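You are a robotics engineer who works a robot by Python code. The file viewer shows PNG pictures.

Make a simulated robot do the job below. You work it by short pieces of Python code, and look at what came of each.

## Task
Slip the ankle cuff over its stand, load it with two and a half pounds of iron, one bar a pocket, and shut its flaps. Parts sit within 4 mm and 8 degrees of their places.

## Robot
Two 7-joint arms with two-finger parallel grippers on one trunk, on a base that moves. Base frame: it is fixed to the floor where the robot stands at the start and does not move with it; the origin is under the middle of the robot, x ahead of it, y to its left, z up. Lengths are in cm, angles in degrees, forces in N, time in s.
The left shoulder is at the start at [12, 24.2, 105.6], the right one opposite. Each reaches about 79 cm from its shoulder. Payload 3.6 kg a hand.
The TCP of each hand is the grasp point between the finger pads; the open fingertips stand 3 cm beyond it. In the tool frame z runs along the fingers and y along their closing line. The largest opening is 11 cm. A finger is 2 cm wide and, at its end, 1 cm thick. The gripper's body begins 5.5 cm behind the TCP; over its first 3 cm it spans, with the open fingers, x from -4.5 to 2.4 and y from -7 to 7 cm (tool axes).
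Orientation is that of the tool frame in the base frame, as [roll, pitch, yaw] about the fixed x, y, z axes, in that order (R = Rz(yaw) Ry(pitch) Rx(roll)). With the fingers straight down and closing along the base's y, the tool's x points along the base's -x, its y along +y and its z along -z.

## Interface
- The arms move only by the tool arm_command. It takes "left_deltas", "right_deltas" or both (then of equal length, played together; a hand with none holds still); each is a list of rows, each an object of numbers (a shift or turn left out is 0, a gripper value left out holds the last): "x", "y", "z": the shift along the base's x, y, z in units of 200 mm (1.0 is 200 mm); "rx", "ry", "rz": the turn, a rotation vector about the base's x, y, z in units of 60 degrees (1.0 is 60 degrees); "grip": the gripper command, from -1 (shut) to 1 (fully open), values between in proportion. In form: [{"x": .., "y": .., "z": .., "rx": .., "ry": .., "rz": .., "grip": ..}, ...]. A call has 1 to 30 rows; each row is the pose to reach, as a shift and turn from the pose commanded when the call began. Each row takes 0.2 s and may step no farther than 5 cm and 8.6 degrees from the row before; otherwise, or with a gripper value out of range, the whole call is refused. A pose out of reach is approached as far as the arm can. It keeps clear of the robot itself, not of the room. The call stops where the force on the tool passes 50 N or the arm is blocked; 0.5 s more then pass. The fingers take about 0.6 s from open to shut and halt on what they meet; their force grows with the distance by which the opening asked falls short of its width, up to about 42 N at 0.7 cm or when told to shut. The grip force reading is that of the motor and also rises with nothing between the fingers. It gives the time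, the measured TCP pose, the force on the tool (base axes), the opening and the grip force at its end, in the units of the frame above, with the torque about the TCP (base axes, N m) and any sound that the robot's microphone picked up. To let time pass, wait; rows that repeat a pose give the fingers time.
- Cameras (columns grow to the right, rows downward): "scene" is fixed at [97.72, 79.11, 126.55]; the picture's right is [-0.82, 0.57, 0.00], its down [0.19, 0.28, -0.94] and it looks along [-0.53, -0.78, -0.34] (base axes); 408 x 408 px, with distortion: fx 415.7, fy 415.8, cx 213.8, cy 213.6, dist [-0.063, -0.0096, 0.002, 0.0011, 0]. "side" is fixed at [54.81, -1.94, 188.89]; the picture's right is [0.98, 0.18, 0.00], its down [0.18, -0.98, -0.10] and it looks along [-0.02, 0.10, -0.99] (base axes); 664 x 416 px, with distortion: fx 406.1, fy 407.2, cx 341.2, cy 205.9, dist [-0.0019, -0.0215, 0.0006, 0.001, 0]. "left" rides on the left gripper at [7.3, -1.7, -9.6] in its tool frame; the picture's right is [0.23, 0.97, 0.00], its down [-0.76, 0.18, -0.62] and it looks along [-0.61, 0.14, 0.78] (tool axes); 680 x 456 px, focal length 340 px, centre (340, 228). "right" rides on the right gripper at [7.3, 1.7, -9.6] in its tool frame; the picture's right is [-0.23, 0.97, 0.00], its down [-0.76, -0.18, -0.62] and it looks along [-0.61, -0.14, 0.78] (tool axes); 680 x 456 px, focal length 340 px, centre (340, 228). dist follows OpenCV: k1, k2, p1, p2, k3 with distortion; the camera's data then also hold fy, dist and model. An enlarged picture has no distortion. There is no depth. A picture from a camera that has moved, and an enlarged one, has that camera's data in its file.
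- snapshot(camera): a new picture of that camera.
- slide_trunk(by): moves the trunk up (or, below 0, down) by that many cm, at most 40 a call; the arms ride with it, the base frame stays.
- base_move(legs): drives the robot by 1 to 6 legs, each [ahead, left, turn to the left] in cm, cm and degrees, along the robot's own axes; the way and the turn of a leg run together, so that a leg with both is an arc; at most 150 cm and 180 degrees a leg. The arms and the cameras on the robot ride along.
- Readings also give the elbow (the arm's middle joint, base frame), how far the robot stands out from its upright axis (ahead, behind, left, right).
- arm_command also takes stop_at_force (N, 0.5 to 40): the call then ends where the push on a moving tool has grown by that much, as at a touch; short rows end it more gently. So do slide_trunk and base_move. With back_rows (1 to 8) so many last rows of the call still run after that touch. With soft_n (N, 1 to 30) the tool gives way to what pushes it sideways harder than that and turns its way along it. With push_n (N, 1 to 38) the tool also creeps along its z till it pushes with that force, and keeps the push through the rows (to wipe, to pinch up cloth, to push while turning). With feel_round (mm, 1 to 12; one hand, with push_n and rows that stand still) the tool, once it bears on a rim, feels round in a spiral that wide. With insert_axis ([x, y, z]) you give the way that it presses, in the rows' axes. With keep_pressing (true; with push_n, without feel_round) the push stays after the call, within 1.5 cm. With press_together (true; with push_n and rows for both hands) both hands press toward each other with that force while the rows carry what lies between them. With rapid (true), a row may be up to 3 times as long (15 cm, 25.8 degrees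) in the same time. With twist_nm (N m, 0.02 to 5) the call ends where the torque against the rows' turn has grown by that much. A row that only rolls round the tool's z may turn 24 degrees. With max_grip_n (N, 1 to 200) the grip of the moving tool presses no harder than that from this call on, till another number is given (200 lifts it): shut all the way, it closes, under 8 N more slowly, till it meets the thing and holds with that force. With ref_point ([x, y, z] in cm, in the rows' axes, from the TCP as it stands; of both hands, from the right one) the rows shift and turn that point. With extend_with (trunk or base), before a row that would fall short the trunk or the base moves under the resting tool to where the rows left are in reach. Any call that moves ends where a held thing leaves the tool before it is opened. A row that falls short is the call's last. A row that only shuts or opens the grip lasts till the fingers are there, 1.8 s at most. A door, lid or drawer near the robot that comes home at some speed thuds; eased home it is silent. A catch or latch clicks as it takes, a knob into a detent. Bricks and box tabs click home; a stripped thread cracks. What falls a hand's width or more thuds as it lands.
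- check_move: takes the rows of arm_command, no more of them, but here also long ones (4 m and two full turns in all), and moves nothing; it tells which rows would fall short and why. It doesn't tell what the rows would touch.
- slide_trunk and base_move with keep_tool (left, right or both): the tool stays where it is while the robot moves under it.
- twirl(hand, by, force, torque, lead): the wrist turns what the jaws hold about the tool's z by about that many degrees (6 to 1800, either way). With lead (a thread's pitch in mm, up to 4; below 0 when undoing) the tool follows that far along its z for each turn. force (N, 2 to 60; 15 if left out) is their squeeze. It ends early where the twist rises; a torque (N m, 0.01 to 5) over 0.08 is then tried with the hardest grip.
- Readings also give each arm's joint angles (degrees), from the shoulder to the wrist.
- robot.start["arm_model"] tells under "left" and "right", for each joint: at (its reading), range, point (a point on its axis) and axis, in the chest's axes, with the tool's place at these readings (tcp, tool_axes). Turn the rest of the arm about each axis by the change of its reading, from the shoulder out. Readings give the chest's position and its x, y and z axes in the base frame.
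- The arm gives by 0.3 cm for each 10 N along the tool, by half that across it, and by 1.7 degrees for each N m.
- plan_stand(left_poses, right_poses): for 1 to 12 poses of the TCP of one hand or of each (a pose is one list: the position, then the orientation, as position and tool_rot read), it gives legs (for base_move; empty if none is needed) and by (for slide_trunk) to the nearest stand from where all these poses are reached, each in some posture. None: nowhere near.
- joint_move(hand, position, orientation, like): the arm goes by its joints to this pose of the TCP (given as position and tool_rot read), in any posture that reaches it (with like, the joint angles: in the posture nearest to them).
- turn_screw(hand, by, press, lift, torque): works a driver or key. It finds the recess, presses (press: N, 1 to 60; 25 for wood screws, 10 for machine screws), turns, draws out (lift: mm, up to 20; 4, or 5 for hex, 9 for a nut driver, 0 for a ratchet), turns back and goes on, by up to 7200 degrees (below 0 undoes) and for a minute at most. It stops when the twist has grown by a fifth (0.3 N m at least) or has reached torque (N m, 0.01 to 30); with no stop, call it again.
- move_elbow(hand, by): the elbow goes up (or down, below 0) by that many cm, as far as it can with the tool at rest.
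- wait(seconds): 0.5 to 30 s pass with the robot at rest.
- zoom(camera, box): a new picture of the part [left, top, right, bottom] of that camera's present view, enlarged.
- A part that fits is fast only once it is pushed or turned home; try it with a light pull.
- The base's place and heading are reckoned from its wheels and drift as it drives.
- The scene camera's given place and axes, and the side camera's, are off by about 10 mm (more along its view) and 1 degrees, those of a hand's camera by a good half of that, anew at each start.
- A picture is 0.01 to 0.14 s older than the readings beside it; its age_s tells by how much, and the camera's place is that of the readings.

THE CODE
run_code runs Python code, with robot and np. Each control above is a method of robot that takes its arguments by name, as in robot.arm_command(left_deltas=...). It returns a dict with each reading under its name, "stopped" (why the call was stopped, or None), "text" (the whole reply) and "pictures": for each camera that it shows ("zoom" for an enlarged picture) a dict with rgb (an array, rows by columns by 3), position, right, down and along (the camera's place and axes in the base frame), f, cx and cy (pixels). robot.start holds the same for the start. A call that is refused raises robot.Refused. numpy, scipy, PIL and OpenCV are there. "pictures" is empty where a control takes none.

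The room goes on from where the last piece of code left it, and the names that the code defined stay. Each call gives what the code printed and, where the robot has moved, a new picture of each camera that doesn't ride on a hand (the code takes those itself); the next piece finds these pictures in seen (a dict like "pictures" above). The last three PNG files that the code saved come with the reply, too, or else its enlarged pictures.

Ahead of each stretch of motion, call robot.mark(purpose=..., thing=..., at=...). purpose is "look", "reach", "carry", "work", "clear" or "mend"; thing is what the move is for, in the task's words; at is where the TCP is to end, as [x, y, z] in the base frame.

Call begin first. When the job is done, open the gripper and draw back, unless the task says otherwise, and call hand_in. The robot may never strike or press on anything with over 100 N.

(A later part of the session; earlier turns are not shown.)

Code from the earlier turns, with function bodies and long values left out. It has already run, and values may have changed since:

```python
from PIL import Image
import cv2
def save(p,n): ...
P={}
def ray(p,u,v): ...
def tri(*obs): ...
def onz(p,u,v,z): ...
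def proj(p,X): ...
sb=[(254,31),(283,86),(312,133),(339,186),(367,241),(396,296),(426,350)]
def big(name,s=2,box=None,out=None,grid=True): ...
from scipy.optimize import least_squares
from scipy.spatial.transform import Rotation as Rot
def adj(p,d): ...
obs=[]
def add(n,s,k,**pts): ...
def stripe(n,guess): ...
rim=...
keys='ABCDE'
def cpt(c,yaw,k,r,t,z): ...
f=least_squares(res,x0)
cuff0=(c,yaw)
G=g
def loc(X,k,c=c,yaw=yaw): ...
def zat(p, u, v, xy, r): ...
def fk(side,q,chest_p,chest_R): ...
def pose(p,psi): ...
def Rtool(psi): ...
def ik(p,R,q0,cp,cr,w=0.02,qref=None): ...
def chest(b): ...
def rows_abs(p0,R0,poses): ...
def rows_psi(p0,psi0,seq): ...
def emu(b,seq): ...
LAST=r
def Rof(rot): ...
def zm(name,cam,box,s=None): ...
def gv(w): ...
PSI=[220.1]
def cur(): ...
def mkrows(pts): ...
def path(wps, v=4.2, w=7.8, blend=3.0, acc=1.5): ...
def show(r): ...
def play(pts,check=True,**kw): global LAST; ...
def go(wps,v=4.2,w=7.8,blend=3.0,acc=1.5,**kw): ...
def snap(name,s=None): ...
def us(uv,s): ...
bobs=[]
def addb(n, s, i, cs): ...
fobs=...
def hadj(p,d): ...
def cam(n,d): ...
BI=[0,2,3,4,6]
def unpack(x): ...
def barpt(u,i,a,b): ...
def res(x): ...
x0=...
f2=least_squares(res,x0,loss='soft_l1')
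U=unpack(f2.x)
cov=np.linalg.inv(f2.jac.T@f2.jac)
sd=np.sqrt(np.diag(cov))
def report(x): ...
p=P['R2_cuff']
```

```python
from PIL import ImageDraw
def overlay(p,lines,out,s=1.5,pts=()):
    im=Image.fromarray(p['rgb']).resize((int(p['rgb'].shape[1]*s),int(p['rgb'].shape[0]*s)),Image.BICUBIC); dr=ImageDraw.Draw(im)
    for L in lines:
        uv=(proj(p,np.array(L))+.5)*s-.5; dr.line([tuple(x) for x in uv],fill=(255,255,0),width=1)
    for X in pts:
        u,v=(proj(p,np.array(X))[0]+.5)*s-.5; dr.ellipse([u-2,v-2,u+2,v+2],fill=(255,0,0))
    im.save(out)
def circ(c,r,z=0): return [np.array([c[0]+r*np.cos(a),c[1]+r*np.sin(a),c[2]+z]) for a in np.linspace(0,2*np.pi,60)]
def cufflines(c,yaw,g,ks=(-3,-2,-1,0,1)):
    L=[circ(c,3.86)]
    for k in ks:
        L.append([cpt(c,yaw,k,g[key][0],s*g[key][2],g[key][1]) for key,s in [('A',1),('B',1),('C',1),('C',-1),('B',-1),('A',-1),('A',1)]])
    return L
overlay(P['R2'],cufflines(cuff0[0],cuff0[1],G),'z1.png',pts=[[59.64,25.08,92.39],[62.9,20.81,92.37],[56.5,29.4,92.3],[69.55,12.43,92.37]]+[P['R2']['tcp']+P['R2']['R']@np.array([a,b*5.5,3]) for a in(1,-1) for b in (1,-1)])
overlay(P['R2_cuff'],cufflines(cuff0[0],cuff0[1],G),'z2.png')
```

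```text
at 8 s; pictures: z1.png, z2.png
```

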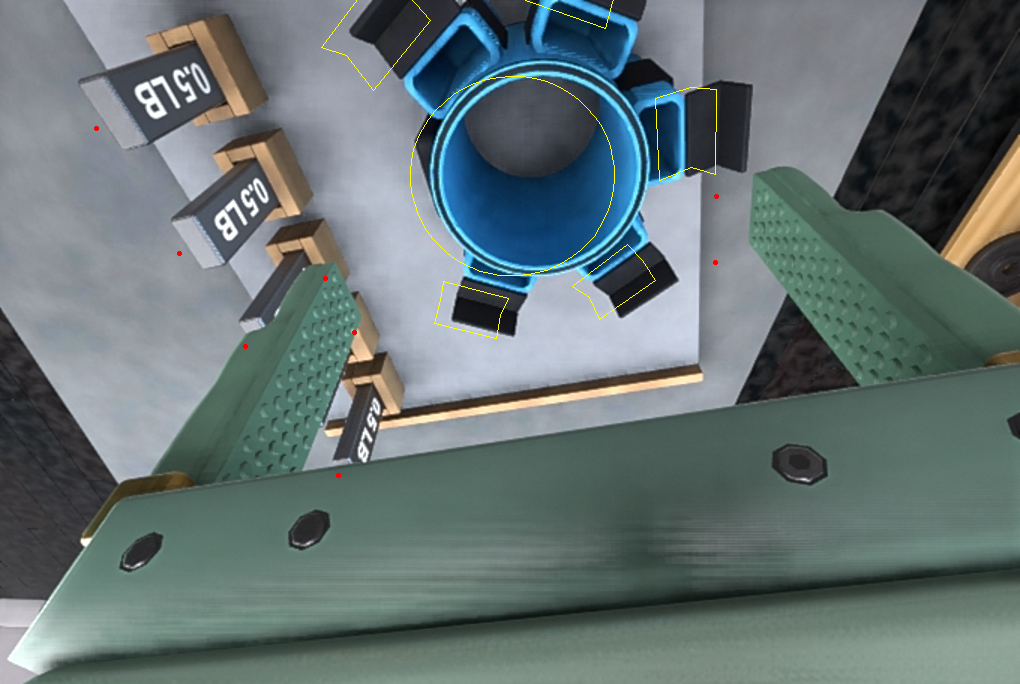

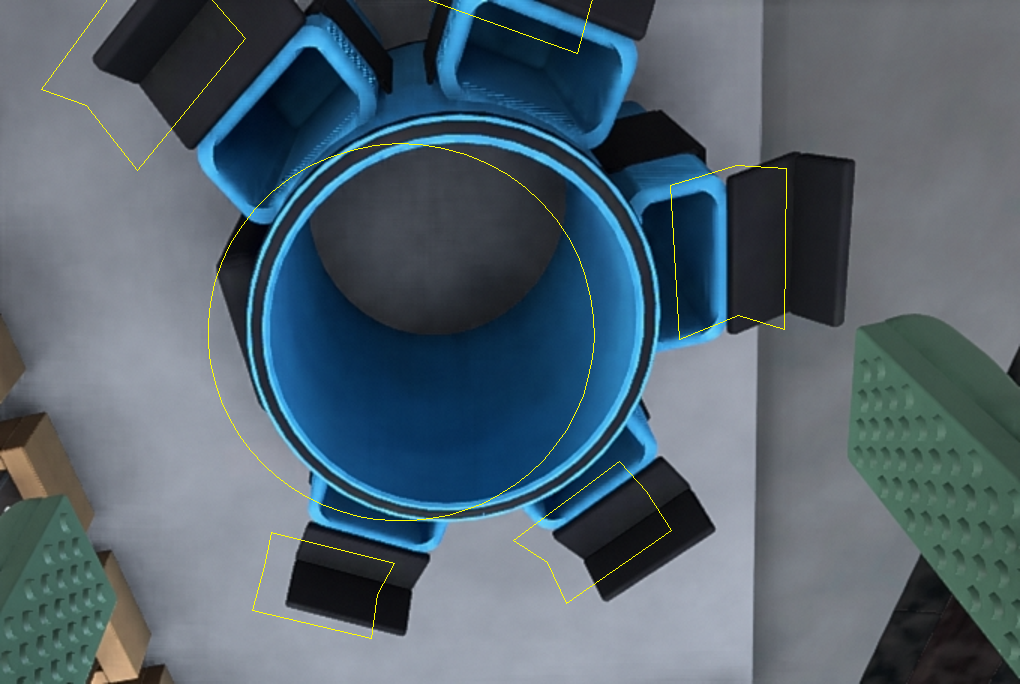

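```python
s=robot.snapshot(camera='right'); print({k:v for k,v in s.items() if k!='pictures'}); print({k:v for k,v in s['pictures']['right'].items() if k!='rgb'})
print({k:v for k,v in P['R2_cuff'].items() if k!='rgb'})
f2=least_squares(res,x0,method='lm'); U=unpack(f2.x)
for k,v in U.items(): print(k,v)
print(np.sqrt(np.mean(f2.fun**2))); report(f2.x)
```

```text
{'stopped': None, 'text': 'taken', 'taken': ''}
{'position': array([ 68.25,  41.07, 112.22]), 'right': array([ 0.91,  0.42, -0.  ]), 'down': array([ 0.33, -0.71,  0.62]), 'along': array([ 0.26, -0.57, -0.78]), 'f': 340.4, 'cx': 340.0, 'cy': 228.0, 'age_s': 0.054}
{'position': array([ 68.25,  41.07, 112.22]), 'right': array([ 0.91,  0.42, -0.  ]), 'down': array([ 0.33, -0.71,  0.62]), 'along': array([ 0.26, -0.57, -0.78]), 'f': 643.0, 'cx': 264.4, 'cy': 430.7, 'age_s': 0.054, 'tcp': array([ 71.59,  34.34, 102.49]), 'R': array([[-0.62,  0.79, -0.  ],
       [ 0.79,  0.62, -0.  ],
       [-0.  , -0.  , -1.  ]]), 'cam': 'right'}
c [72.85 33.78 93.59]
yaw 96.24721453684074
rr 3.824290263272734
g {'A': array([ 5.65, -1.43,  1.55]), 'B': array([ 6.96, -1.77,  1.61]), 'C': array([ 7.63, -0.8 ,  1.6 ]), 'D': array([ 7.92, -2.5 ,  0.57]), 'E': array([ 7.21, -1.85,  1.94])}
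d {'C': array([ 6.66, -4.58,  0.39,  1.12,  2.2 , -5.25]), 'S': array([-7.46,  3.16, -2.91, -0.42, -3.56, -4.74]), 'L': array([ 0.93,  1.41, -0.19, -0.34, -0.46, -1.98]), 'H': array([-0.55, -0.32,  1.56,  1.99, -2.98, -0.19])}
bar {0: array([51.37, 38.72, 33.8 ]), 2: array([57.15, 30.16, 33.65]), 3: array([59.17, 26.36, 38.04]), 4: array([62.55, 21.9 , 37.21]), 6: array([68.97, 12.79, 33.77])}
bz 92.37171913124156
bw 1.2424034480123223
bt 0.5349301852621938
fw 0.9312932037466384
fz 2.878980246324473
fy 5.136632581944604
st [ 61.62 -17.85  94.91]
e {'R1': array([-0.88,  0.78, -0.92,  0.9 ,  0.8 , -3.55]), 'R2': array([ 0.43, -0.08,  0.43, -0.91,  0.78,  5.46])}
8.027306305247036
('C_f1', -2, 'A', -1) -6.1; ('C_f1', -2, 'B', -1) -7.6; ('C_f1', -2, 'B', -1) -3.7; ('C_f1', -2, 'C', -1) -6.7; ('C_f1', -2, 'E', 1) -3.4; ('C_f1', -2, 'E', 1) 3.0; ('C_f1', -2, 'D', 1) -4.0; ('C_f1', -2, 'D', 1) 3.1; ('C_f1', -2, 'D', -1) -6.0; ('C_f1', -2, 'D', -1) 4.5; ('C_f1', -1, 'A', -1) 4.4; ('C_f1', -1, 'A', 1) 6.9; ('C_f1', -1, 'C', -1) 6.4; ('C_f1', -1, 'C', 1) 13.3; ('C_f1', -1, 'D', -1) 7.9; ('C_f1', -1, 'D', 1) 9.0; ('C_f2', 0, 'C', -1) 6.4; ('C_f2', 0, 'C', 1) -3.3; ('C_f2', 0, 'D', -1) 4.0; ('C_f2', 0, 'D', -1) -3.0; ('C_f2', 0, 'D', 1) -3.1; ('C_f2', 1, 'A', -1) -8.6; ('C_f2', 1, 'A', 1) -14.8; ('C_f2', 1, 'B', -1) -11.5; ('C_f2', 1, 'B', 1) -17.5; ('C_f2', 1, 'B', 1) -4.9; ('C_f2', 1, 'C', -1) -9.3; ('C_f2', 1, 'C', 1) -14.9; ('S_cuff', 0, 'A', -1) -3.7; ('S_cuff', 0, 'B', 1) -5.8; ('S_cuff', 0, 'B', -1) -4.4; ('S_cuff', 0, 'C', 1) -4.4; ('S_cuff', 0, 'C', -1) -3.4; ('S_cuff', -1, 'C', 1) -6.2; ('S_cuff', -1, 'C', 1) -3.1; ('S_cuff', -3, 'A', 1) 5.1; ('S_cuff', -3, 'A', -1) 6.1; ('S_cuff', -3, 'C', 1) 8.7; ('S_cuff', -3, 'C', -1) 7.7; ('S_cuff', -3, 'C', -1) 3.9; ('S_cuff', -3, 'D',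 1) 5.6; ('S_cuff', -3, 'D', -1) 5.0; ('S_cuff', 1, 'A', -1) 3.8; ('S_cuff', 1, 'A', 1) 3.3; ('S_cuff', 1, 'C', 1) 4.3; ('R1_cuff', 1, 'A', 1) -10.7; ('R1_cuff', 1, 'A', 1) 3.3; ('R1_cuff', 1, 'A', -1) -7.0; ('R1_cuff', 1, 'C', 1) -7.1; ('R1_cuff', 1, 'C', 1) 9.8; ('R1_cuff', 1, 'C', -1) -8.4; ('R1_cuff', 1, 'D', 1) -9.9; ('R1_cuff', 1, 'D', -1) -9.2; ('R1_cuff', 0, 'A', 1) -3.5; ('R1_cuff', 0, 'A', -1) -3.6; ('R1_cuff', 0, 'B', 1) -3.7; ('R1_cuff', 0, 'B', -1) -3.2; ('R1_cuff', 0, 'C', 1) -3.6; ('R1_cuff', 0, 'C', 1) -5.4; ('R1_cuff', 0, 'C', -1) -3.7; ('R1_cuff', -1, 'A', 1) -3.7; ('R1_cuff', -1, 'C', 1) 3.7; ('R1_cuff', -1, 'C', 1) -5.8; ('R1_cuff', -1, 'C', -1) -3.8; ('R1_cuff', -1, 'B', 1) -5.5; ('R1_cuff', -1, 'B', -1) -3.4; ('R1_cuff', -2, 'C', 1) 5.1; ('R1_cuff', -2, 'B', 1) 4.1; ('R1_cuff', -3, 'A', 1) -3.2; ('R1_cuff', -3, 'A', 1) 6.3; ('R1_cuff', -3, 'A', -1) -7.4; ('R1_cuff', -3, 'A', -1) 7.6; ('R1_cuff', -3, 'C', 1) -4.1; ('R1_cuff', -3, 'C', 1) 9.1; ('R1_cuff', -3, 'C', -1) -6.8; ('R1_cuff', -3, 'C', -1) 9.7; ('R1_cuff', -3, 'B', 1) -4.5; ('R1_cuff', -3, 'B', 1) 9.9; ('R1_cuff', -3, 'B', -1) -4.9; ('R1_cuff', -3, 'B', -1) 9.4; ('R2_cuff', -1, 'A', 1) 11.0; ('R2_cuff', -1, 'A', 1) 3.5; ('R2_cuff', -1, 'A', -1) 6.4; ('R2_cuff', -1, 'B', 1) 12.7; ('R2_cuff', -1, 'B', 1) 6.5; ('R2_cuff', -1, 'B', -1) 11.5; ('R2_cuff', -1, 'C', 1) 13.2; ('R2_cuff', -1, 'C', 1) 10.4; ('R2_cuff', -1, 'C', -1) 14.0; ('R2_cuff', -2, 'A', 1) -5.8; ('R2_cuff', -2, 'A', -1) -12.2; ('R2_cuff', -2, 'A', -1) -3.7; ('R2_cuff', -2, 'B', 1) -7.4; ('R2_cuff', -2, 'B', -1) -14.2; ('R2_cuff', -2, 'B', -1) -3.1; ('R2_cuff', -2, 'C', 1) -9.4; ('R2_cuff', -2, 'C', 1) 4.0; ('R2_cuff', -2, 'C', -1) -16.5; ('R2_cuff', -3, 'A', 1) -11.3; ('R2_cuff', -3, 'A', 1) -9.9; ('R2_cuff', -3, 'A', -1) -13.3; ('R2_cuff',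 -3, 'A', -1) -17.5; ('R2_cuff', -3, 'C', 1) -14.9; ('R2_cuff', -3, 'C', 1) -11.6; ('R2_cuff', -3, 'C', -1) -17.8; ('R2_cuff', -3, 'C', -1) -18.9; ('R2_cuff', -3, 'B', 1) -12.1; ('R2_cuff', -3, 'B', 1) -11.1; ('R2_cuff', -3, 'B', -1) -14.8; ('R2_cuff', -3, 'B', -1) -19.4; ('R2_cuff', 1, 'A', 1) -29.3; ('R2_cuff', 1, 'C', 1) -36.8; ('R2_cuff', 1, 'B', 1) -33.1; ('R2_cuff', 0, 'A', -1) 19.6; ('R2_cuff', 0, 'A', -1) -3.5; ('S_cuff', 'rim') 7.5; ('S_cuff', 'rim') -3.5; ('S_cuff', 'rim') -3.8; ('C_f1', 'rim') -4.9; ('C_f1', 'rim') -6.3; ('C_f2', 'rim') 7.7; ('C_f2', 'rim') -3.9; ('R1_cuff', 'rim') 11.2; ('R1_cuff', 'rim') -6.9; ('R1_cuff', 'rim') 8.6; ('R2_cuff', 'rim') -13.4; ('R2_cuff', 'rim') -6.9; ('R2_cuff', 'rim') -3.9; ('R2_cuff', 'rim') 13.3; ('R1_barsA', 'bar', 6, -1, -1) 3.6; ('R1_barsA', 'bar', 4, -1, 1) 8.8; ('R1_barsA', 'bar', 4, -1, 1) -3.2; ('R1_barsA', 'bar', 4, -1, -1) 9.7; ('R1_barsA', 'bar', 4, -1, -1) -5.9; ('R1_barsA', 'bar', 4, 1, -1) 12.6; ('R1_barsA', 'bar', 4, 1, -1) -6.4; ('R1_barsA', 'bar', 4, 1, 1) 11.1; ('R1_barsA', 'bar', 4, 1, 1) -3.3; ('R1_barsA', 'bar', 3, -1, 1) 15.0; ('R1_barsA', 'bar', 3, -1, 1) -10.5; ('R1_barsA', 'bar', 3, -1, -1) 17.4; ('R1_barsA', 'bar', 3, -1, -1) -14.5; ('R1_barsA', 'bar', 3, 1, -1) 19.7; ('R1_barsA', 'bar', 3, 1, -1) -15.5; ('R1_barsA', 'bar', 3, 1, 1) 17.7; ('R1_barsA', 'bar', 3, 1, 1) -10.6; ('R2_bars', 'bar', 3, -1, 1) 7.7; ('R2_bars', 'bar', 3, -1, 1) 19.4; ('R2_bars', 'bar', 3, -1, -1) 11.6; ('R2_bars', 'bar', 3, -1, -1) 22.5; ('R2_bars', 'bar', 3, 1, -1) 12.1; ('R2_bars', 'bar', 3, 1, -1) 25.9; ('R2_bars', 'bar', 3, 1, 1) 8.1; ('R2_bars', 'bar', 3, 1, 1) 22.6; ('R2_bars', 'bar', 4, -1, 1) 15.7; ('R2_bars', 'bar', 4, -1, -1) 4.8; ('R2_bars', 'bar', 4, -1, -1) 19.5; ('R2_bars', 'bar', 4, 1, -1) 3.3; ('R2_bars', 'bar',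 4, 1, -1) 22.4; ('R2_bars', 'bar', 4, 1, 1) 19.0; ('C2_hand', 'bar', 3, -1, 1) 16.6; ('C2_hand', 'bar', 3, -1, -1) 17.6; ('C2_hand', 'bar', 3, 1, -1) 19.4; ('C2_hand', 'bar', 3, 1, 1) 18.2; ('C2_hand', 'bar', 4, -1, 1) 8.5; ('C2_hand', 'bar', 4, -1, -1) 11.1; ('C2_hand', 'bar', 4, 1, -1) 12.4; ('S_b2', 'bar', 6, -1, 1) -3.6; ('S_b2', 'bar', 6, -1, -1) -4.3; ('S_b2', 'bar', 6, 1, -1) -4.3; ('S_b2', 'bar', 6, 1, 1) -3.2; ('S_bars', 'bar', 0, 0, 0) -3.5; ('S_bars', 'bar', 2, 0, 0) -4.0; ('S_bars', 'bar', 3, 0, 0) -9.1; ('S_bars', 'bar', 3, 0, 0) -5.1; ('S_bars', 'bar', 4, 0, 0) -4.8; ('S_bars', 'bar', 4, 0, 0) -4.7; ('R2_fl', 'f', 1, -1) -4.9; ('R2_fl', 'f', 1, -1) -3.5; ('R2_fl', 'f', -1, -1) -5.5; ('R2_fr', 'f', 1, 1) 4.4; ('R2_fr', 'f', -1, 1) 4.7; ('C2_hand', 'f', -1, -1) 5.2; ('C2_hand', 'f', -1, -1) 3.8; ('C2_hand', 'f', 1, -1) 4.8; ('C2_hand', 'f', 1, -1) 3.8; ('rest', 0) -3.2; ('rest', 2) -4.1; ('rest', 4) 6.7; ('rest', 5) -4.6; ('rest', 9) -5.3; ('rest', 10) -7.5; ('rest', 11) 3.2; ('rest', 14) -3.6; ('rest', 15) -4.7; ('rest', 24) 3.9; ('rest', 25) 5.0; ('rest', 26) -7.5; ('rest', 28) -12.6; ('rest', 29) 11.2; ('rest', 30) -13.1; ('rest', 31) 7.5; ('rest', 32) 6.6; ('rest', 33) -29.6; ('rest', 34) 6.1; ('rest', 36) 6.1; ('rest', 37) -7.6; ('rest', 38) 6.5; ('rest', 39) 45.5; ('rest', 42) -7.3;
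at 8 s; pictures: none, as the robot has not moved
```

```python
u0=unpack(x0)
def single(n):
    def r(e):
        q=adj(P[n],e); o=[]
        for m,k,key,s,uv in obs:
            if m==n: rr_,z,w=G[key]; o+=list(proj(q,cpt(cuff0[0],cuff0[1],k,rr_,s*w,z))[0]-uv)
        for m,i,a,b,uv in bobs:
            if m==n: o+=list(proj(q,barpt(u0,i,a,b))[0]-uv)
        return np.r_[o,e*0.3]
    s=least_squares(r,np.zeros(6)); print(n,s.x,np.sqrt(np.mean(s.fun**2)).round(2),'start rms',np.sqrt(np.mean(r(np.zeros(6))**2)).round(1))
for n in ['R1_cuff','R2_cuff','R1_barsA','R1_barsB','R2_bars','C2_hand','C_b2','S_b2','S_cuff','C_f1']: single(n)
print(x0[:20], len(x0))
```

```text
R1_cuff [ 1.13  0.2   0.19 -0.74  0.75  0.71] 1.83 start rms 4.4
R2_cuff [-0.71 -0.87 -0.01  0.33  0.53  0.99] 0.94 start rms 21.3
R1_barsA [-0.24 -4.54  1.73  4.7   0.17  2.3 ] 1.83 start rms 9.5
R1_barsB [-3.65 -4.2  -3.7   5.27 -6.81  1.24] 2.04 start rms 17.0
R2_bars [ 4.23 -4.26 -0.81 -1.89  4.22 -0.22] 1.57 start rms 123.1
C2_hand [ 2.91  0.48  0.34 -0.54  1.27 -0.84] 0.78 start rms 18.2
C_b2 [ 3.62  2.77  3.43  0.63  0.71 -0.72] 0.66 start rms 18.5
S_b2 [-1.96 -0.95  4.21  0.37 -0.42  0.2 ] 0.72 start rms 9.9
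S_cuff [ 1.36 -0.77 -0.76  0.73  0.91  0.4 ] 0.9 start rms 10.2
C_f1 [ 0.2  -0.25  0.79  0.05  0.08  0.4 ] 0.9 start rms 27.0
[71.43 34.25 93.37 98.09  3.86  5.76 -1.44  1.58  7.13 -1.9   1.52  7.74 -0.78  1.56  8.03 -2.49  0.58  7.2  -2.12  1.54] 80
at 8 s; pictures: none, as the robot has not moved
```

```python
bobs=[(n,i-1 if n=='R2_bars' else i,a,b,uv) for n,i,a,b,uv in bobs]
f2=least_squares(res,x0,method='lm'); f2=least_squares(res,f2.x,loss='soft_l1'); U=unpack(f2.x)
for k,v in U.items(): print(k,v)
print(np.sqrt(np.mean(f2.fun**2))); report(f2.x)
cov=np.linalg.inv(f2.jac.T@f2.jac); sd=np.sqrt(np.diag(cov)); print('\nsd c',sd[:4],'H',sd[38:44],'st',sd[65:68])
```

```text
c [72.01 34.04 93.13]
yaw 97.37439833876905
rr 3.9093092485213226
g {'A': array([ 5.81, -1.46,  1.57]), 'B': array([ 7.2 , -1.91,  1.55]), 'C': array([ 7.82, -0.8 ,  1.57]), 'D': array([ 8.1 , -2.53,  0.58]), 'E': array([ 7.27, -2.15,  1.56])}
d {'C': array([ 1.61, -0.35,  0.45, -0.16,  0.4 , -0.18]), 'S': array([ 0.65, -0.6 ,  0.15,  0.42,  0.57, -0.44]), 'L': array([-0.45,  0.43, -0.04, -0.17, -0.4 , -1.  ]), 'H': array([-0.6 , -0.72,  0.18,  0.06,  0.28, -0.27])}
bar {0: array([50.22, 37.81, 37.4 ]), 2: array([56.78, 29.24, 37.4 ]), 3: array([60.07, 24.93, 36.97]), 4: array([63.35, 20.65, 37.45]), 6: array([69.93, 12.06, 37.35])}
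bz 91.99745830421641
bw 1.2449468797637626
bt 0.5462445890964971
fw 0.9936476796882417
fz 2.994929020501549
fy 5.598116885465046
st [ 64.92 -19.75  95.09]
e {'R1': array([ 0.04, -0.03,  0.  , -0.04, -0.03, -0.01]), 'R2': array([-0.01, -0.01,  0.04,  0.01, -0.01, -0.02])}
0.8872964785144427
('R1_cuff', 1, 'C', 1) 5.3; ('R1_cuff', 1, 'C', 1) 7.6; ('R1_cuff', 0, 'B', 1) 3.1; ('C_f2', 'rim') -4.5; ('C_f2', 'rim') -7.2; 
sd c [0.05 0.07 0.12 0.15] H [0.08 0.05 0.15 0.14 0.16 0.12] st [0.16 0.21 0.17]
at 8 s; pictures: none, as the robot has not moved
```

```python
a_,b_=np.radians(13.2),np.radians(38.45)
M_r=np.array([-np.sin(a_),np.cos(a_),0]); M_a=np.array([-np.sin(b_)*np.cos(a_),-np.sin(b_)*np.sin(a_),np.cos(b_)]); M_d=np.cross(M_a,M_r)
MT=np.stack([M_r,M_d,M_a],1); MP=np.array([7.302,1.713,-9.6]); print(M_d)
def tcp_from(p):
    Rc=np.stack([p['right'],p['down'],p['along']],1); R=Rot.from_matrix(Rc@MT.T).as_matrix(); return np.array(p['position'])-R@MP,R
for n,p in P.items():
    if p.get('cam')=='right': p['tcp'],p['R']=tcp_from(p)
P['C2_hand']['tcp'],P['C2_hand']['R']=P['R2']['tcp'],P['R2']['R']
for n in ('R1_cuff','R2'): print(P[n]['tcp'],Rot.from_matrix(P[n]['R']).as_euler('xyz',degrees=True))
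obs=[o for o in obs if not(o[0]=='R1_cuff' and o[1]==1 and o[2]=='C' and o[3]==1)]; rim['C_f2']=rim['C_f2'][:3]
f2=least_squares(res,f2.x,loss='soft_l1'); U=unpack(f2.x)
for k,v in U.items(): print(k,v)
print(np.sqrt(np.mean(f2.fun**2))); report(f2.x)
def here():
    p=robot.snapshot(camera='right')['pictures']['right']; return tcp_from(p)
def cur():
    p,R=here(); a=np.degrees(np.arctan2(R[1,0],R[0,0])); a=PSI[0]+(a-PSI[0]+180)%360-180; PSI[0]=a
    return p,R,a
def zm(name,cam,box,s=None):
    p=robot.zoom(camera=cam,box=[int(round(b)) for b in box])['pictures']['zoom']; P[name]=p
    p['tcp'],p['R']=tcp_from(p) if cam=='right' else here(); p['cam']=cam
    save(p,name+'.png')
    if s: big(name,s,out=name+'.png')
    return p
def snap(name):
    p=robot.snapshot(camera='right')['pictures']['right']; P[name]=p; p['tcp'],p['R']=tcp_from(p); p['cam']='right'; save(p,name+'.png'); return p
def play(pts,check=True,**kw):
    global LAST
    rows=mkrows(pts)
    if check:
        t=robot.check_move(right_deltas=rows)['text']
        if 'every row is in reach' not in t: print('NOT MOVED:',t); raise RuntimeError('reach')
    LAST=robot.arm_command(right_deltas=rows,**kw); PSI[0]=pts[-1][1]; p,R,a=cur(); show(LAST)
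    print('  cam-tcp',p,'psi',round(a,2),'tilt',np.degrees(R[:2,2]),'aim',np.array(pts[-1][0]),'rows',len(rows)); return LAST
```

```text
[-0.76 -0.18 -0.62]
[ 46.08  29.56 125.08] [-179.96    0.02 -139.79]
[ 71.38  34.24 102.63] [-179.79    0.04  128.05]
c [71.82 33.96 93.34]
yaw 97.47013267502088
rr 3.8878142259948145
g {'A': array([ 5.77, -1.45,  1.56]), 'B': array([ 7.15, -1.9 ,  1.54]), 'C': array([ 7.77, -0.79,  1.55]), 'D': array([ 8.05, -2.51,  0.58]), 'E': array([ 7.22, -2.14,  1.55])}
d {'C': array([ 1.11, -0.68,  0.46, -0.15,  0.37, -0.05]), 'S': array([ 0.69, -0.47, -0.19,  0.4 ,  0.6 , -0.33]), 'L': array([-0.29,  0.38, -0.06, -0.15, -0.4 , -0.91]), 'H': array([-0.59, -1.  ,  0.11, -0.05,  0.3 , -0.4 ])}
bar {0: array([50.17, 37.67, 37.5 ]), 2: array([56.7 , 29.15, 37.52]), 3: array([59.98, 24.87, 37.07]), 4: array([63.25, 20.63, 37.56]), 6: array([69.8 , 12.1 , 37.48])}
bz 92.20249029816163
bw 1.237466560862701
bt 0.5428211683046592
fw 0.9870987984378333
fz 2.994805829096618
fy 5.5631723194570295
st [ 64.89 -19.53  95.25]
e {'R1': array([-0.01, -0.01, -0.03, -0.01,  0.03,  0.01]), 'R2': array([ 0.  , -0.  ,  0.07, -0.01, -0.01,  0.  ])}
0.6238699976175887
('R1_cuff', 0, 'B', 1) 3.0;
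at 8 s; pictures: none, as the robot has not moved
```

```python
robot.mark(purpose='reach',thing='ankle cuff',at=[71.82,33.96,95.2])
go([([71.82,33.96,98.0],127.5,9.7),([71.82,33.96,95.2],127.5,9.7)],v=2.0,acc=0.7,blend=1.5)
zm('R3_cuff','right',[130,40,610,362],1.5); zm('C3_hand','scene',[150,275,235,360],2)
q=hadj(P['R3_cuff'],U['d']['H']); overlay(q,cufflines(U['c'],U['yaw'],U['g']),'z1.png')
```

```text
t 9.8 stopped None pos [71.78, 34.01, 95.31] rot [179.7, -0.1, 127.4] F [-0.3, -0.6, 0.1] T [0.01, 0.03, -0.01] open 9.68 gF 0.0 q [101.3, 27.4, -103.3, 59.5, -111.1, 96.5, -85.5] chest [12.93, 15.56, 118.11]
  | right joints allow a turn about the tool's z of: [270.0, -80.0]
  cam-tcp [71.85 33.99 95.24] psi 127.56 tilt [0.16 0.12] aim [71.82 33.96 95.2 ] rows 6
at 10 s; pictures: scene, side, R3_cuff.png, C3_hand.png, z1.png
```

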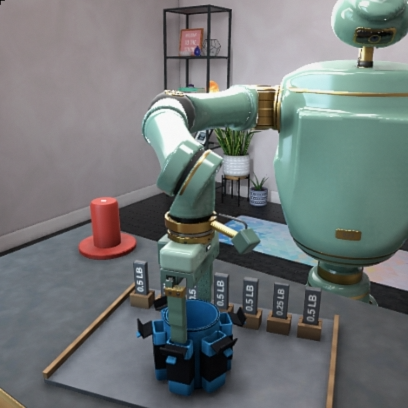

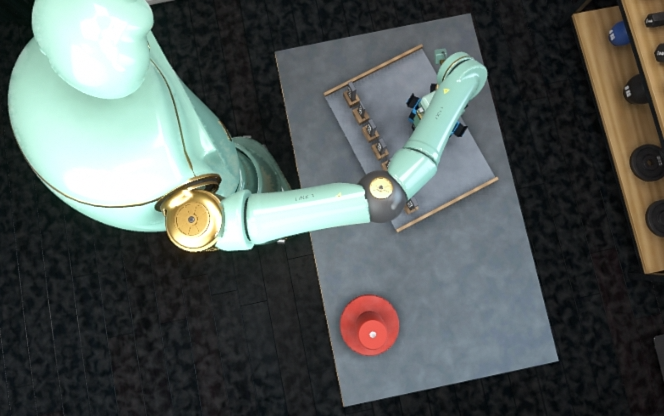

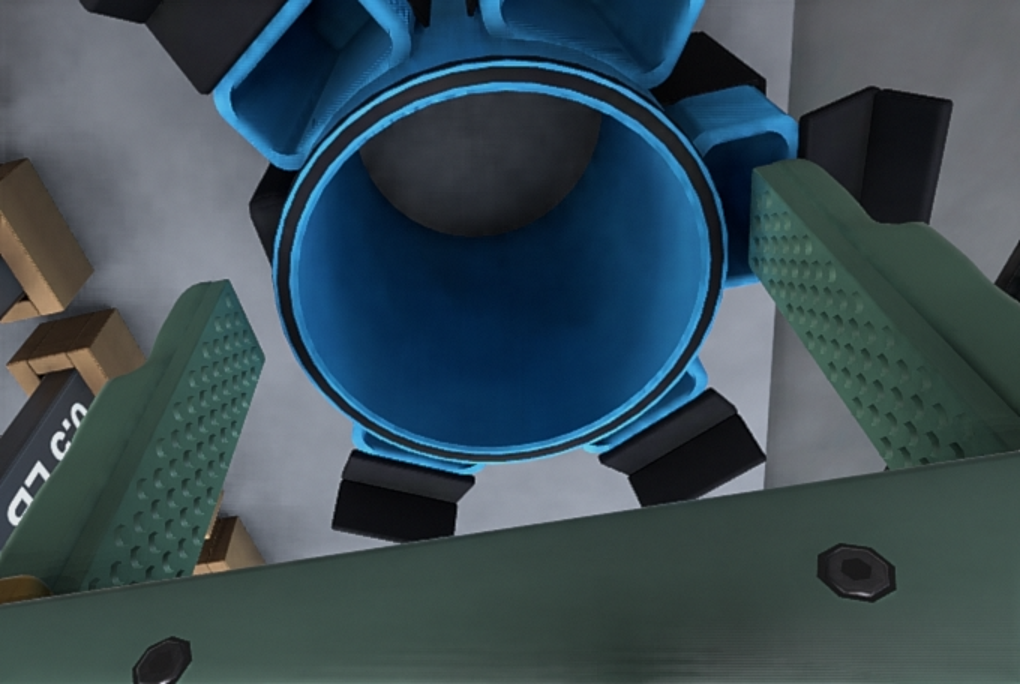

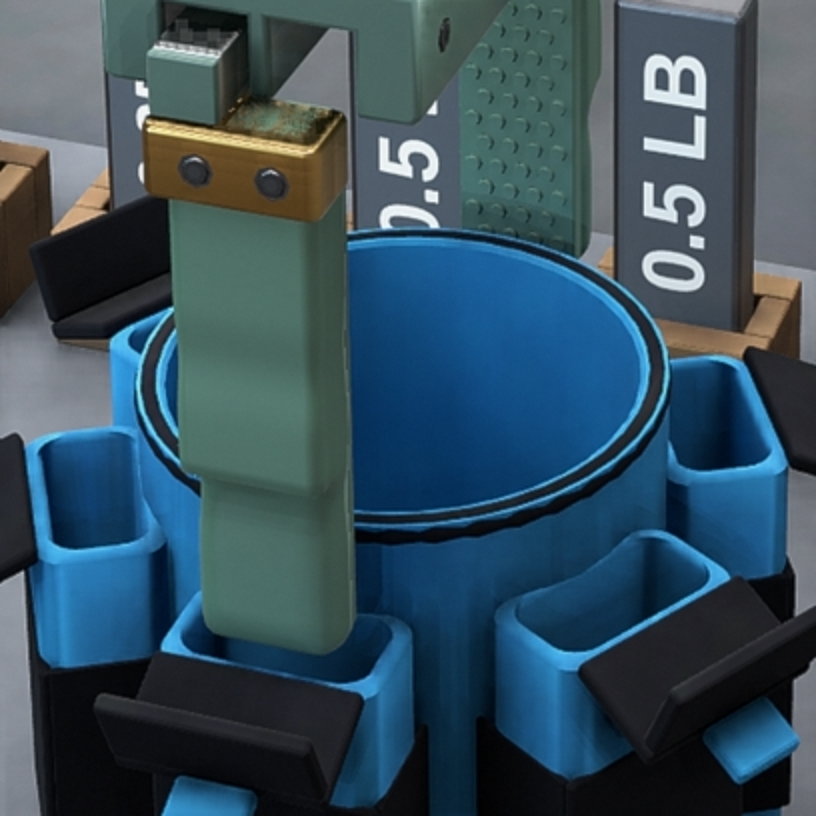

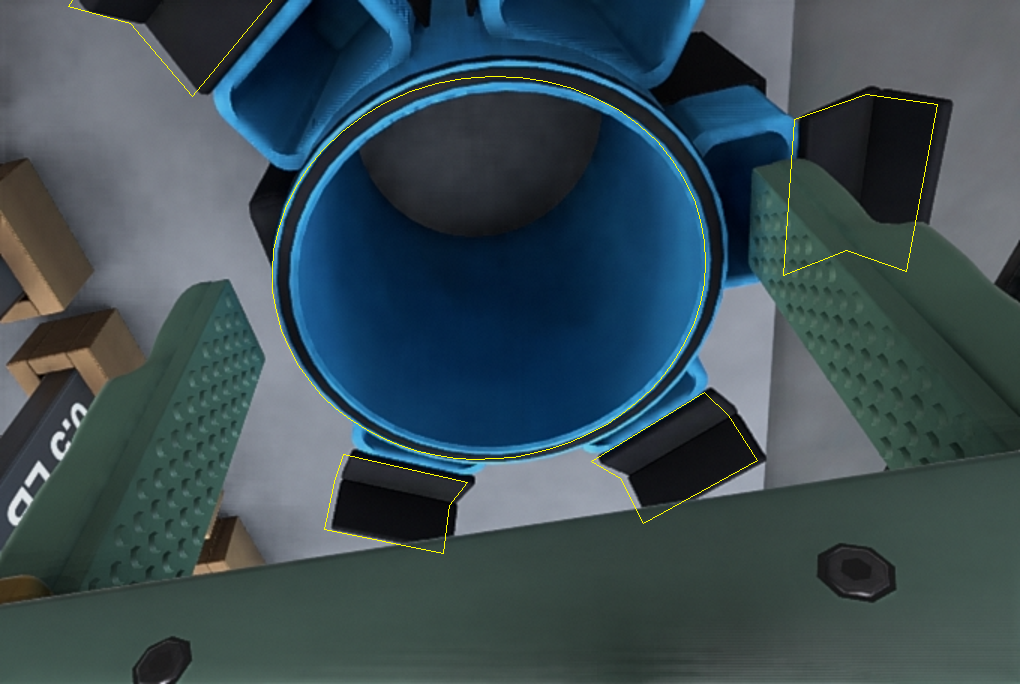

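```python
p,R,a=cur(); t=p+R@np.array([0,0.12,0.03])
play([(t,a,0.0)],max_grip_n=28)
zm('R4_cuff','right',[130,40,610,362],1.5); zm('C4_hand','scene',[150,275,235,360],2);
```

```text
t 11.0 stopped None pos [71.98, 34.08, 95.22] rot [-179.7, 0.0, 127.5] F [0.2, 1.1, -0.1] T [-0.01, -0.01, -0.03] open 7.82 gF 25.0 q [101.2, 26.5, -103.6, 57.6, -110.7, 97.1, -86.8] chest [12.95, 15.56, 118.1]
  | right joints allow a turn about the tool's z of: [270.0, -80.0]
  cam-tcp [72.01 34.08 95.09] psi 127.61 tilt [-0.21 -0.34] aim [71.95 34.06 95.21] rows 1
at 11 s; pictures: scene, side, R4_cuff.png, C4_hand.png
```

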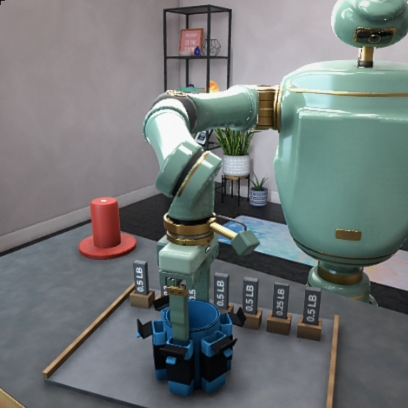

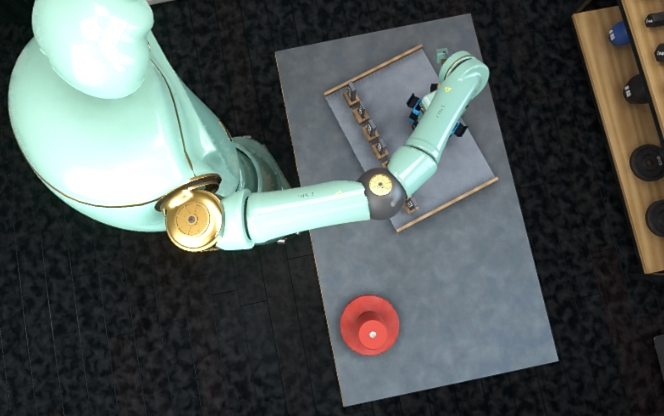

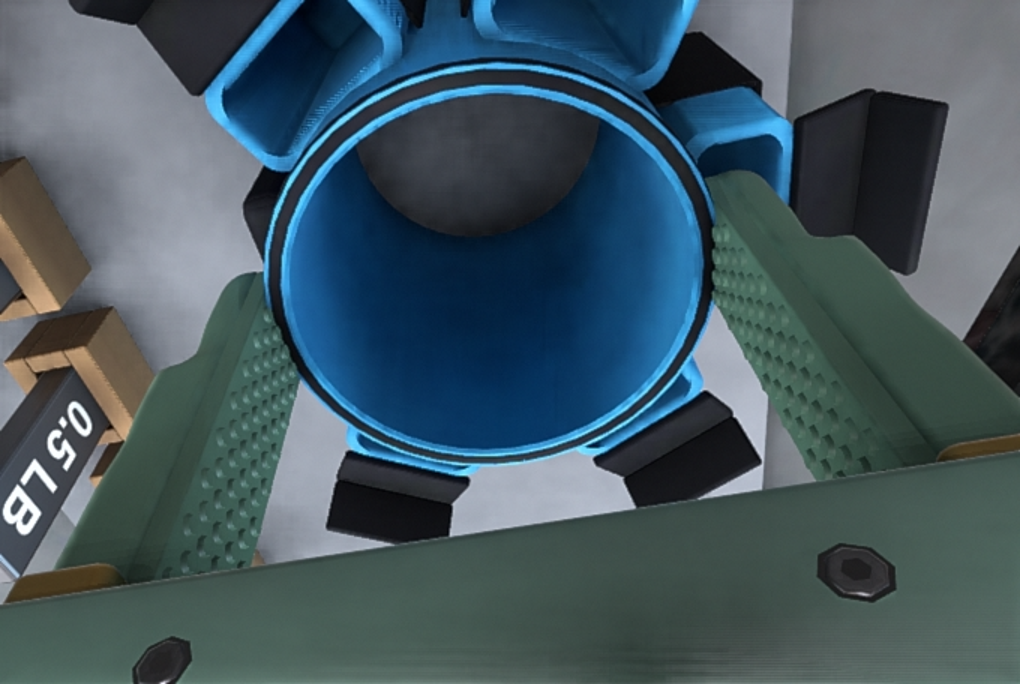

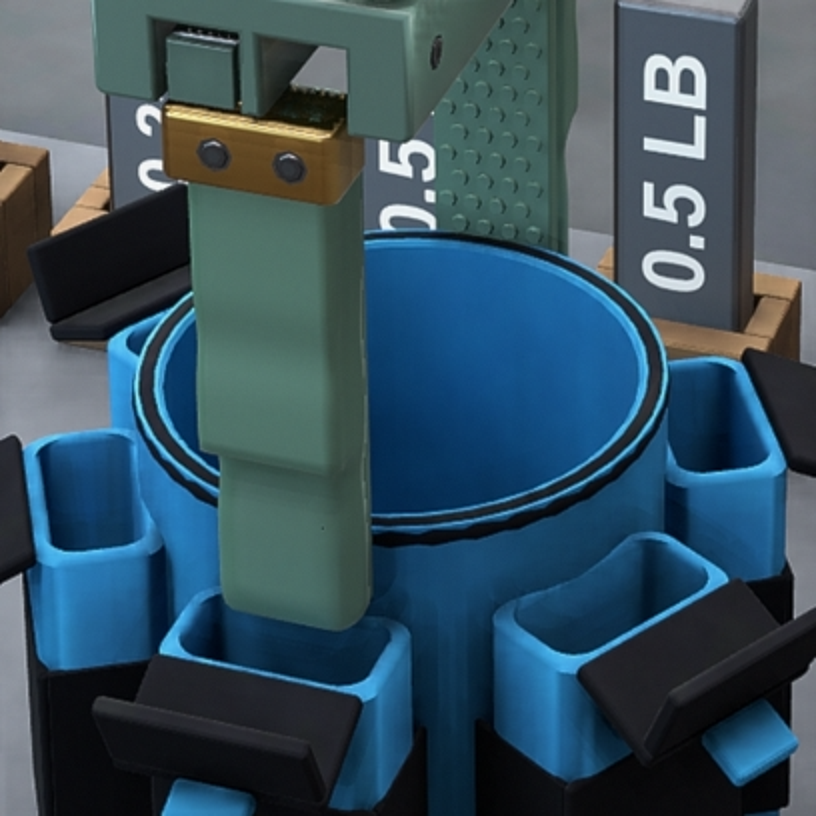

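```python
qa=hadj(P['R3_cuff'],U['d']['H']); qb=hadj(P['R4_cuff'],U['d']['H'])
ga=cv2.cvtColor(P['R3_cuff']['rgb'],cv2.COLOR_RGB2GRAY); gb=cv2.cvtColor(P['R4_cuff']['rgb'],cv2.COLOR_RGB2GRAY)
pts=np.array([[15,106],[61,180],[73,207],[6,242],[27,212]],np.float32).reshape(-1,1,2)
pb,st_,_=cv2.calcOpticalFlowPyrLK(ga,gb,pts,None,winSize=(15,15))
for a_,b2,z in zip(pts[:,0],pb[:,0],(83.1,83.1,83.1,85.6,85.6)): print(a_,b2-a_,proj(qb,onz(qa,*a_,z))[0]-a_)
print(qa['position'],qb['position'])
print([fk('right',LAST['right_joint angles'],np.array(LAST['chest position']),np.array(LAST['chest axes']).T)[0]])
```

```text
[ 15. 106.] [-23.17  -0.92] [-2.3  -0.86]
[ 61. 180.] [-6.5   1.22] [-1.97 -0.69]
[ 73. 207.] [-3.15 -0.06] [-1.86 -0.68]
[  6. 242.] [-0.45 -2.2 ] [-2.26 -0.82]
[ 27. 212.] [-1.52 -0.69] [-2.54 -0.59]
[ 68.3   39.72 104.73] [ 68.52  39.89 104.55]
[array([71.94, 34.07, 95.13])]
at 11 s; pictures: none, as the robot has not moved
```

```python
def mkrows(pts,gain=0.6):
    p0,R0,a0=cur(); rows=[]; n=len(pts)
    tilt=Rot.from_matrix(Rtool(a0)@R0.T).as_rotvec()*gain
    for i,(p,a,w) in enumerate(pts):
        Rr=Rot.from_euler('z',a-a0,degrees=True)*Rot.from_rotvec(tilt*min(1,(i+1)/min(n,3)))
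        rv=np.degrees(Rr.as_rotvec())/60; d=(np.array(p)-p0)/20
        row=dict(x=float(d[0]),y=float(d[1]),z=float(d[2]),rx=float(rv[0]),ry=float(rv[1]),rz=float(rv[2]))
        if w is not None: row['grip']=gv(w)
        rows.append(row)
    return rows
robot.mark(purpose='carry',thing='ankle cuff',at=[64.9,-19.5,95.9])
go([([71.9,33.8,109.3],127.5),([65.6,-14.5,109.6],70),([64.9,-19.5,108.5],67.5)],v=3.8,acc=1.0,blend=5)
zm('R5_cuff','right',[130,40,610,362],1.5); zm('C5','scene',[62,140,152,230],2)
q=hadj(P['R5_cuff'],U['d']['H']); overlay(q,[circ(U['st'],3.12),circ(U['st'],.7)],'z1.png')
```

```text
t 12.9 stopped stopped in row 8 (right hand): the held thing left the tool; the commanded pose is now the measured one pos [71.21, 29.93, 109.25] rot [180.0, 0.2, 122.4] F [0.3, 0.6, 0.5] T [-0.06, 0.0, -0.01] open 3.65 gF 0.1 q [118.9, 34.8, -106.1, 69.1, -109.9, 112.2, -86.8] chest [13.02, 15.94, 118.13]
  | right joints allow a turn about the tool's z of: [280.0, -80.0]
  | stopped in row 8 (right hand): the held thing left the tool; the commanded pose is now the measured one
  cam-tcp [ 71.24  29.83 109.18] psi 122.42 tilt [ 0.19 -0.05] aim [ 64.9 -19.5 108.5] rows 21
at 14 s; pictures: scene, side, R5_cuff.png, C5.png, z1.png
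```

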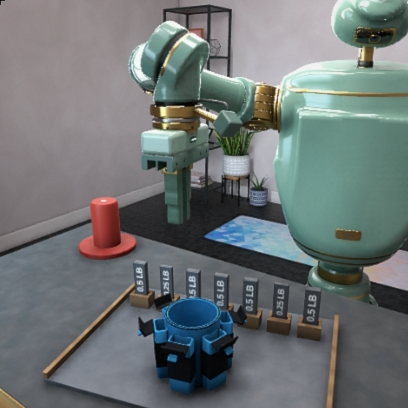

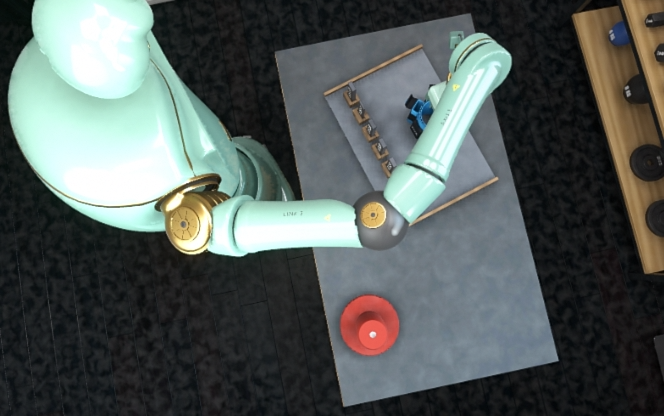

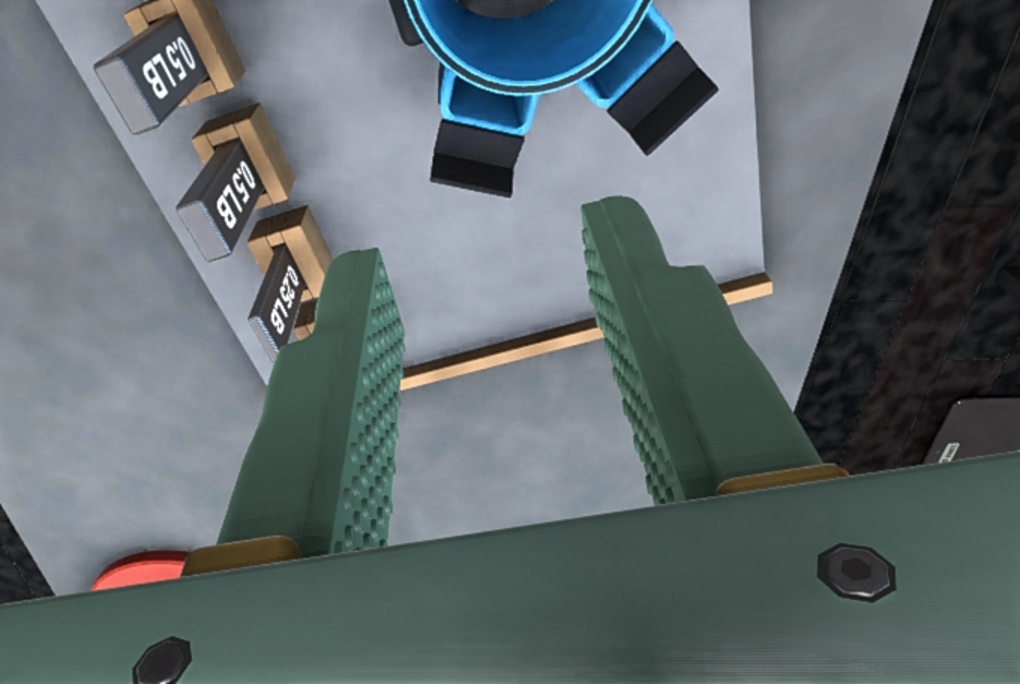

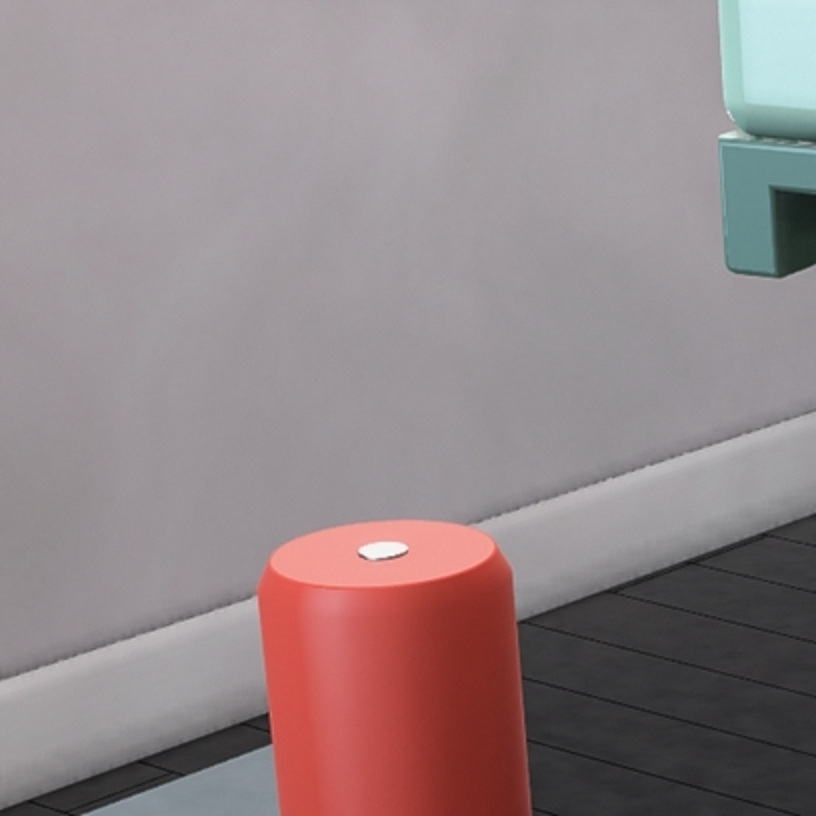

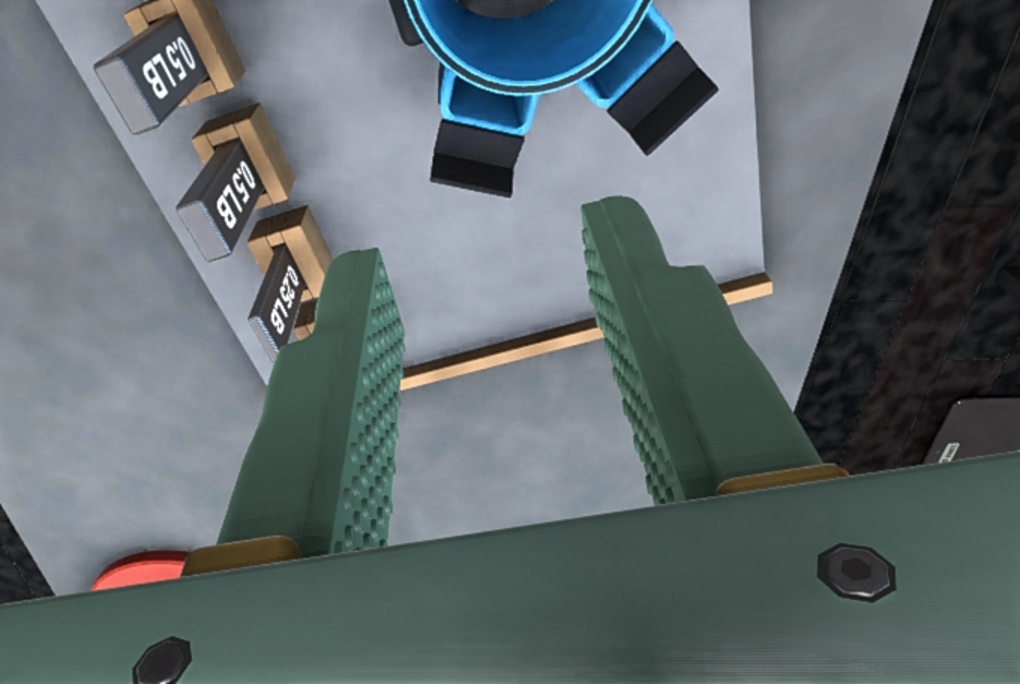

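```python
print(LAST['text'])
zm('C6_cuff','scene',[128,285,252,405],2); zm('R6_cuff','right',[270,0,530,174],1.5)
q=adj(P['C6_cuff'],U['d']['C']); overlay(q,cufflines(U['c'],U['yaw'],U['g']),'z1.png',s=2)
q=hadj(P['R6_cuff'],U['d']['H']); overlay(q,cufflines(U['c'],U['yaw'],U['g']),'z2.png')
```

```text
clock: 12.9
left_position: [22.36, 44.56, 130.44]
left_tool_rot: [-180.0, -0.4, -139.8]
left_contact_force: [0.4, 0.4, -1.1]
left_torque: [-0.05, 0.01, -0.01]
left_opening: 11.02
left_gripper_force: 0.1
left_joint angles: [147.6, 38.7, -84.4, 107.0, -95.3, 141.8, -155.5]
left_elbow: [1.09, 59.71, 138.06]
right_position: [71.21, 29.93, 109.25]
right_tool_rot: [180.0, 0.2, 122.4]
right_contact_force: [0.3, 0.6, 0.5]
right_torque: [-0.06, 0.0, -0.01]
right_opening: 3.65
right_gripper_force: 0.1
right_joint angles: [118.9, 34.8, -106.1, 69.1, -109.9, 112.2, -86.8]
right_elbow: [59.84, 3.0, 126.33]
right joints allow a turn about the tool's z of: [280.0, -80.0]
trunk travel left (down, up): [-29.5, 46.8]
robot x, y, heading: [8.72, 11.89, 39.7]
stands out: [65.2, 30.9, 48.1, 46.7]
chest position: [13.02, 15.94, 118.13]
chest axes: [[0.7568, 0.6351, -0.1548], [-0.6431, 0.7658, -0.0023], [0.1171, 0.1013, 0.9879]]
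stopped in row 8 (right hand): the held thing left the tool; the commanded pose is now the measured one
at 14 s; pictures: R6_cuff.png, z1.png, z2.png
```

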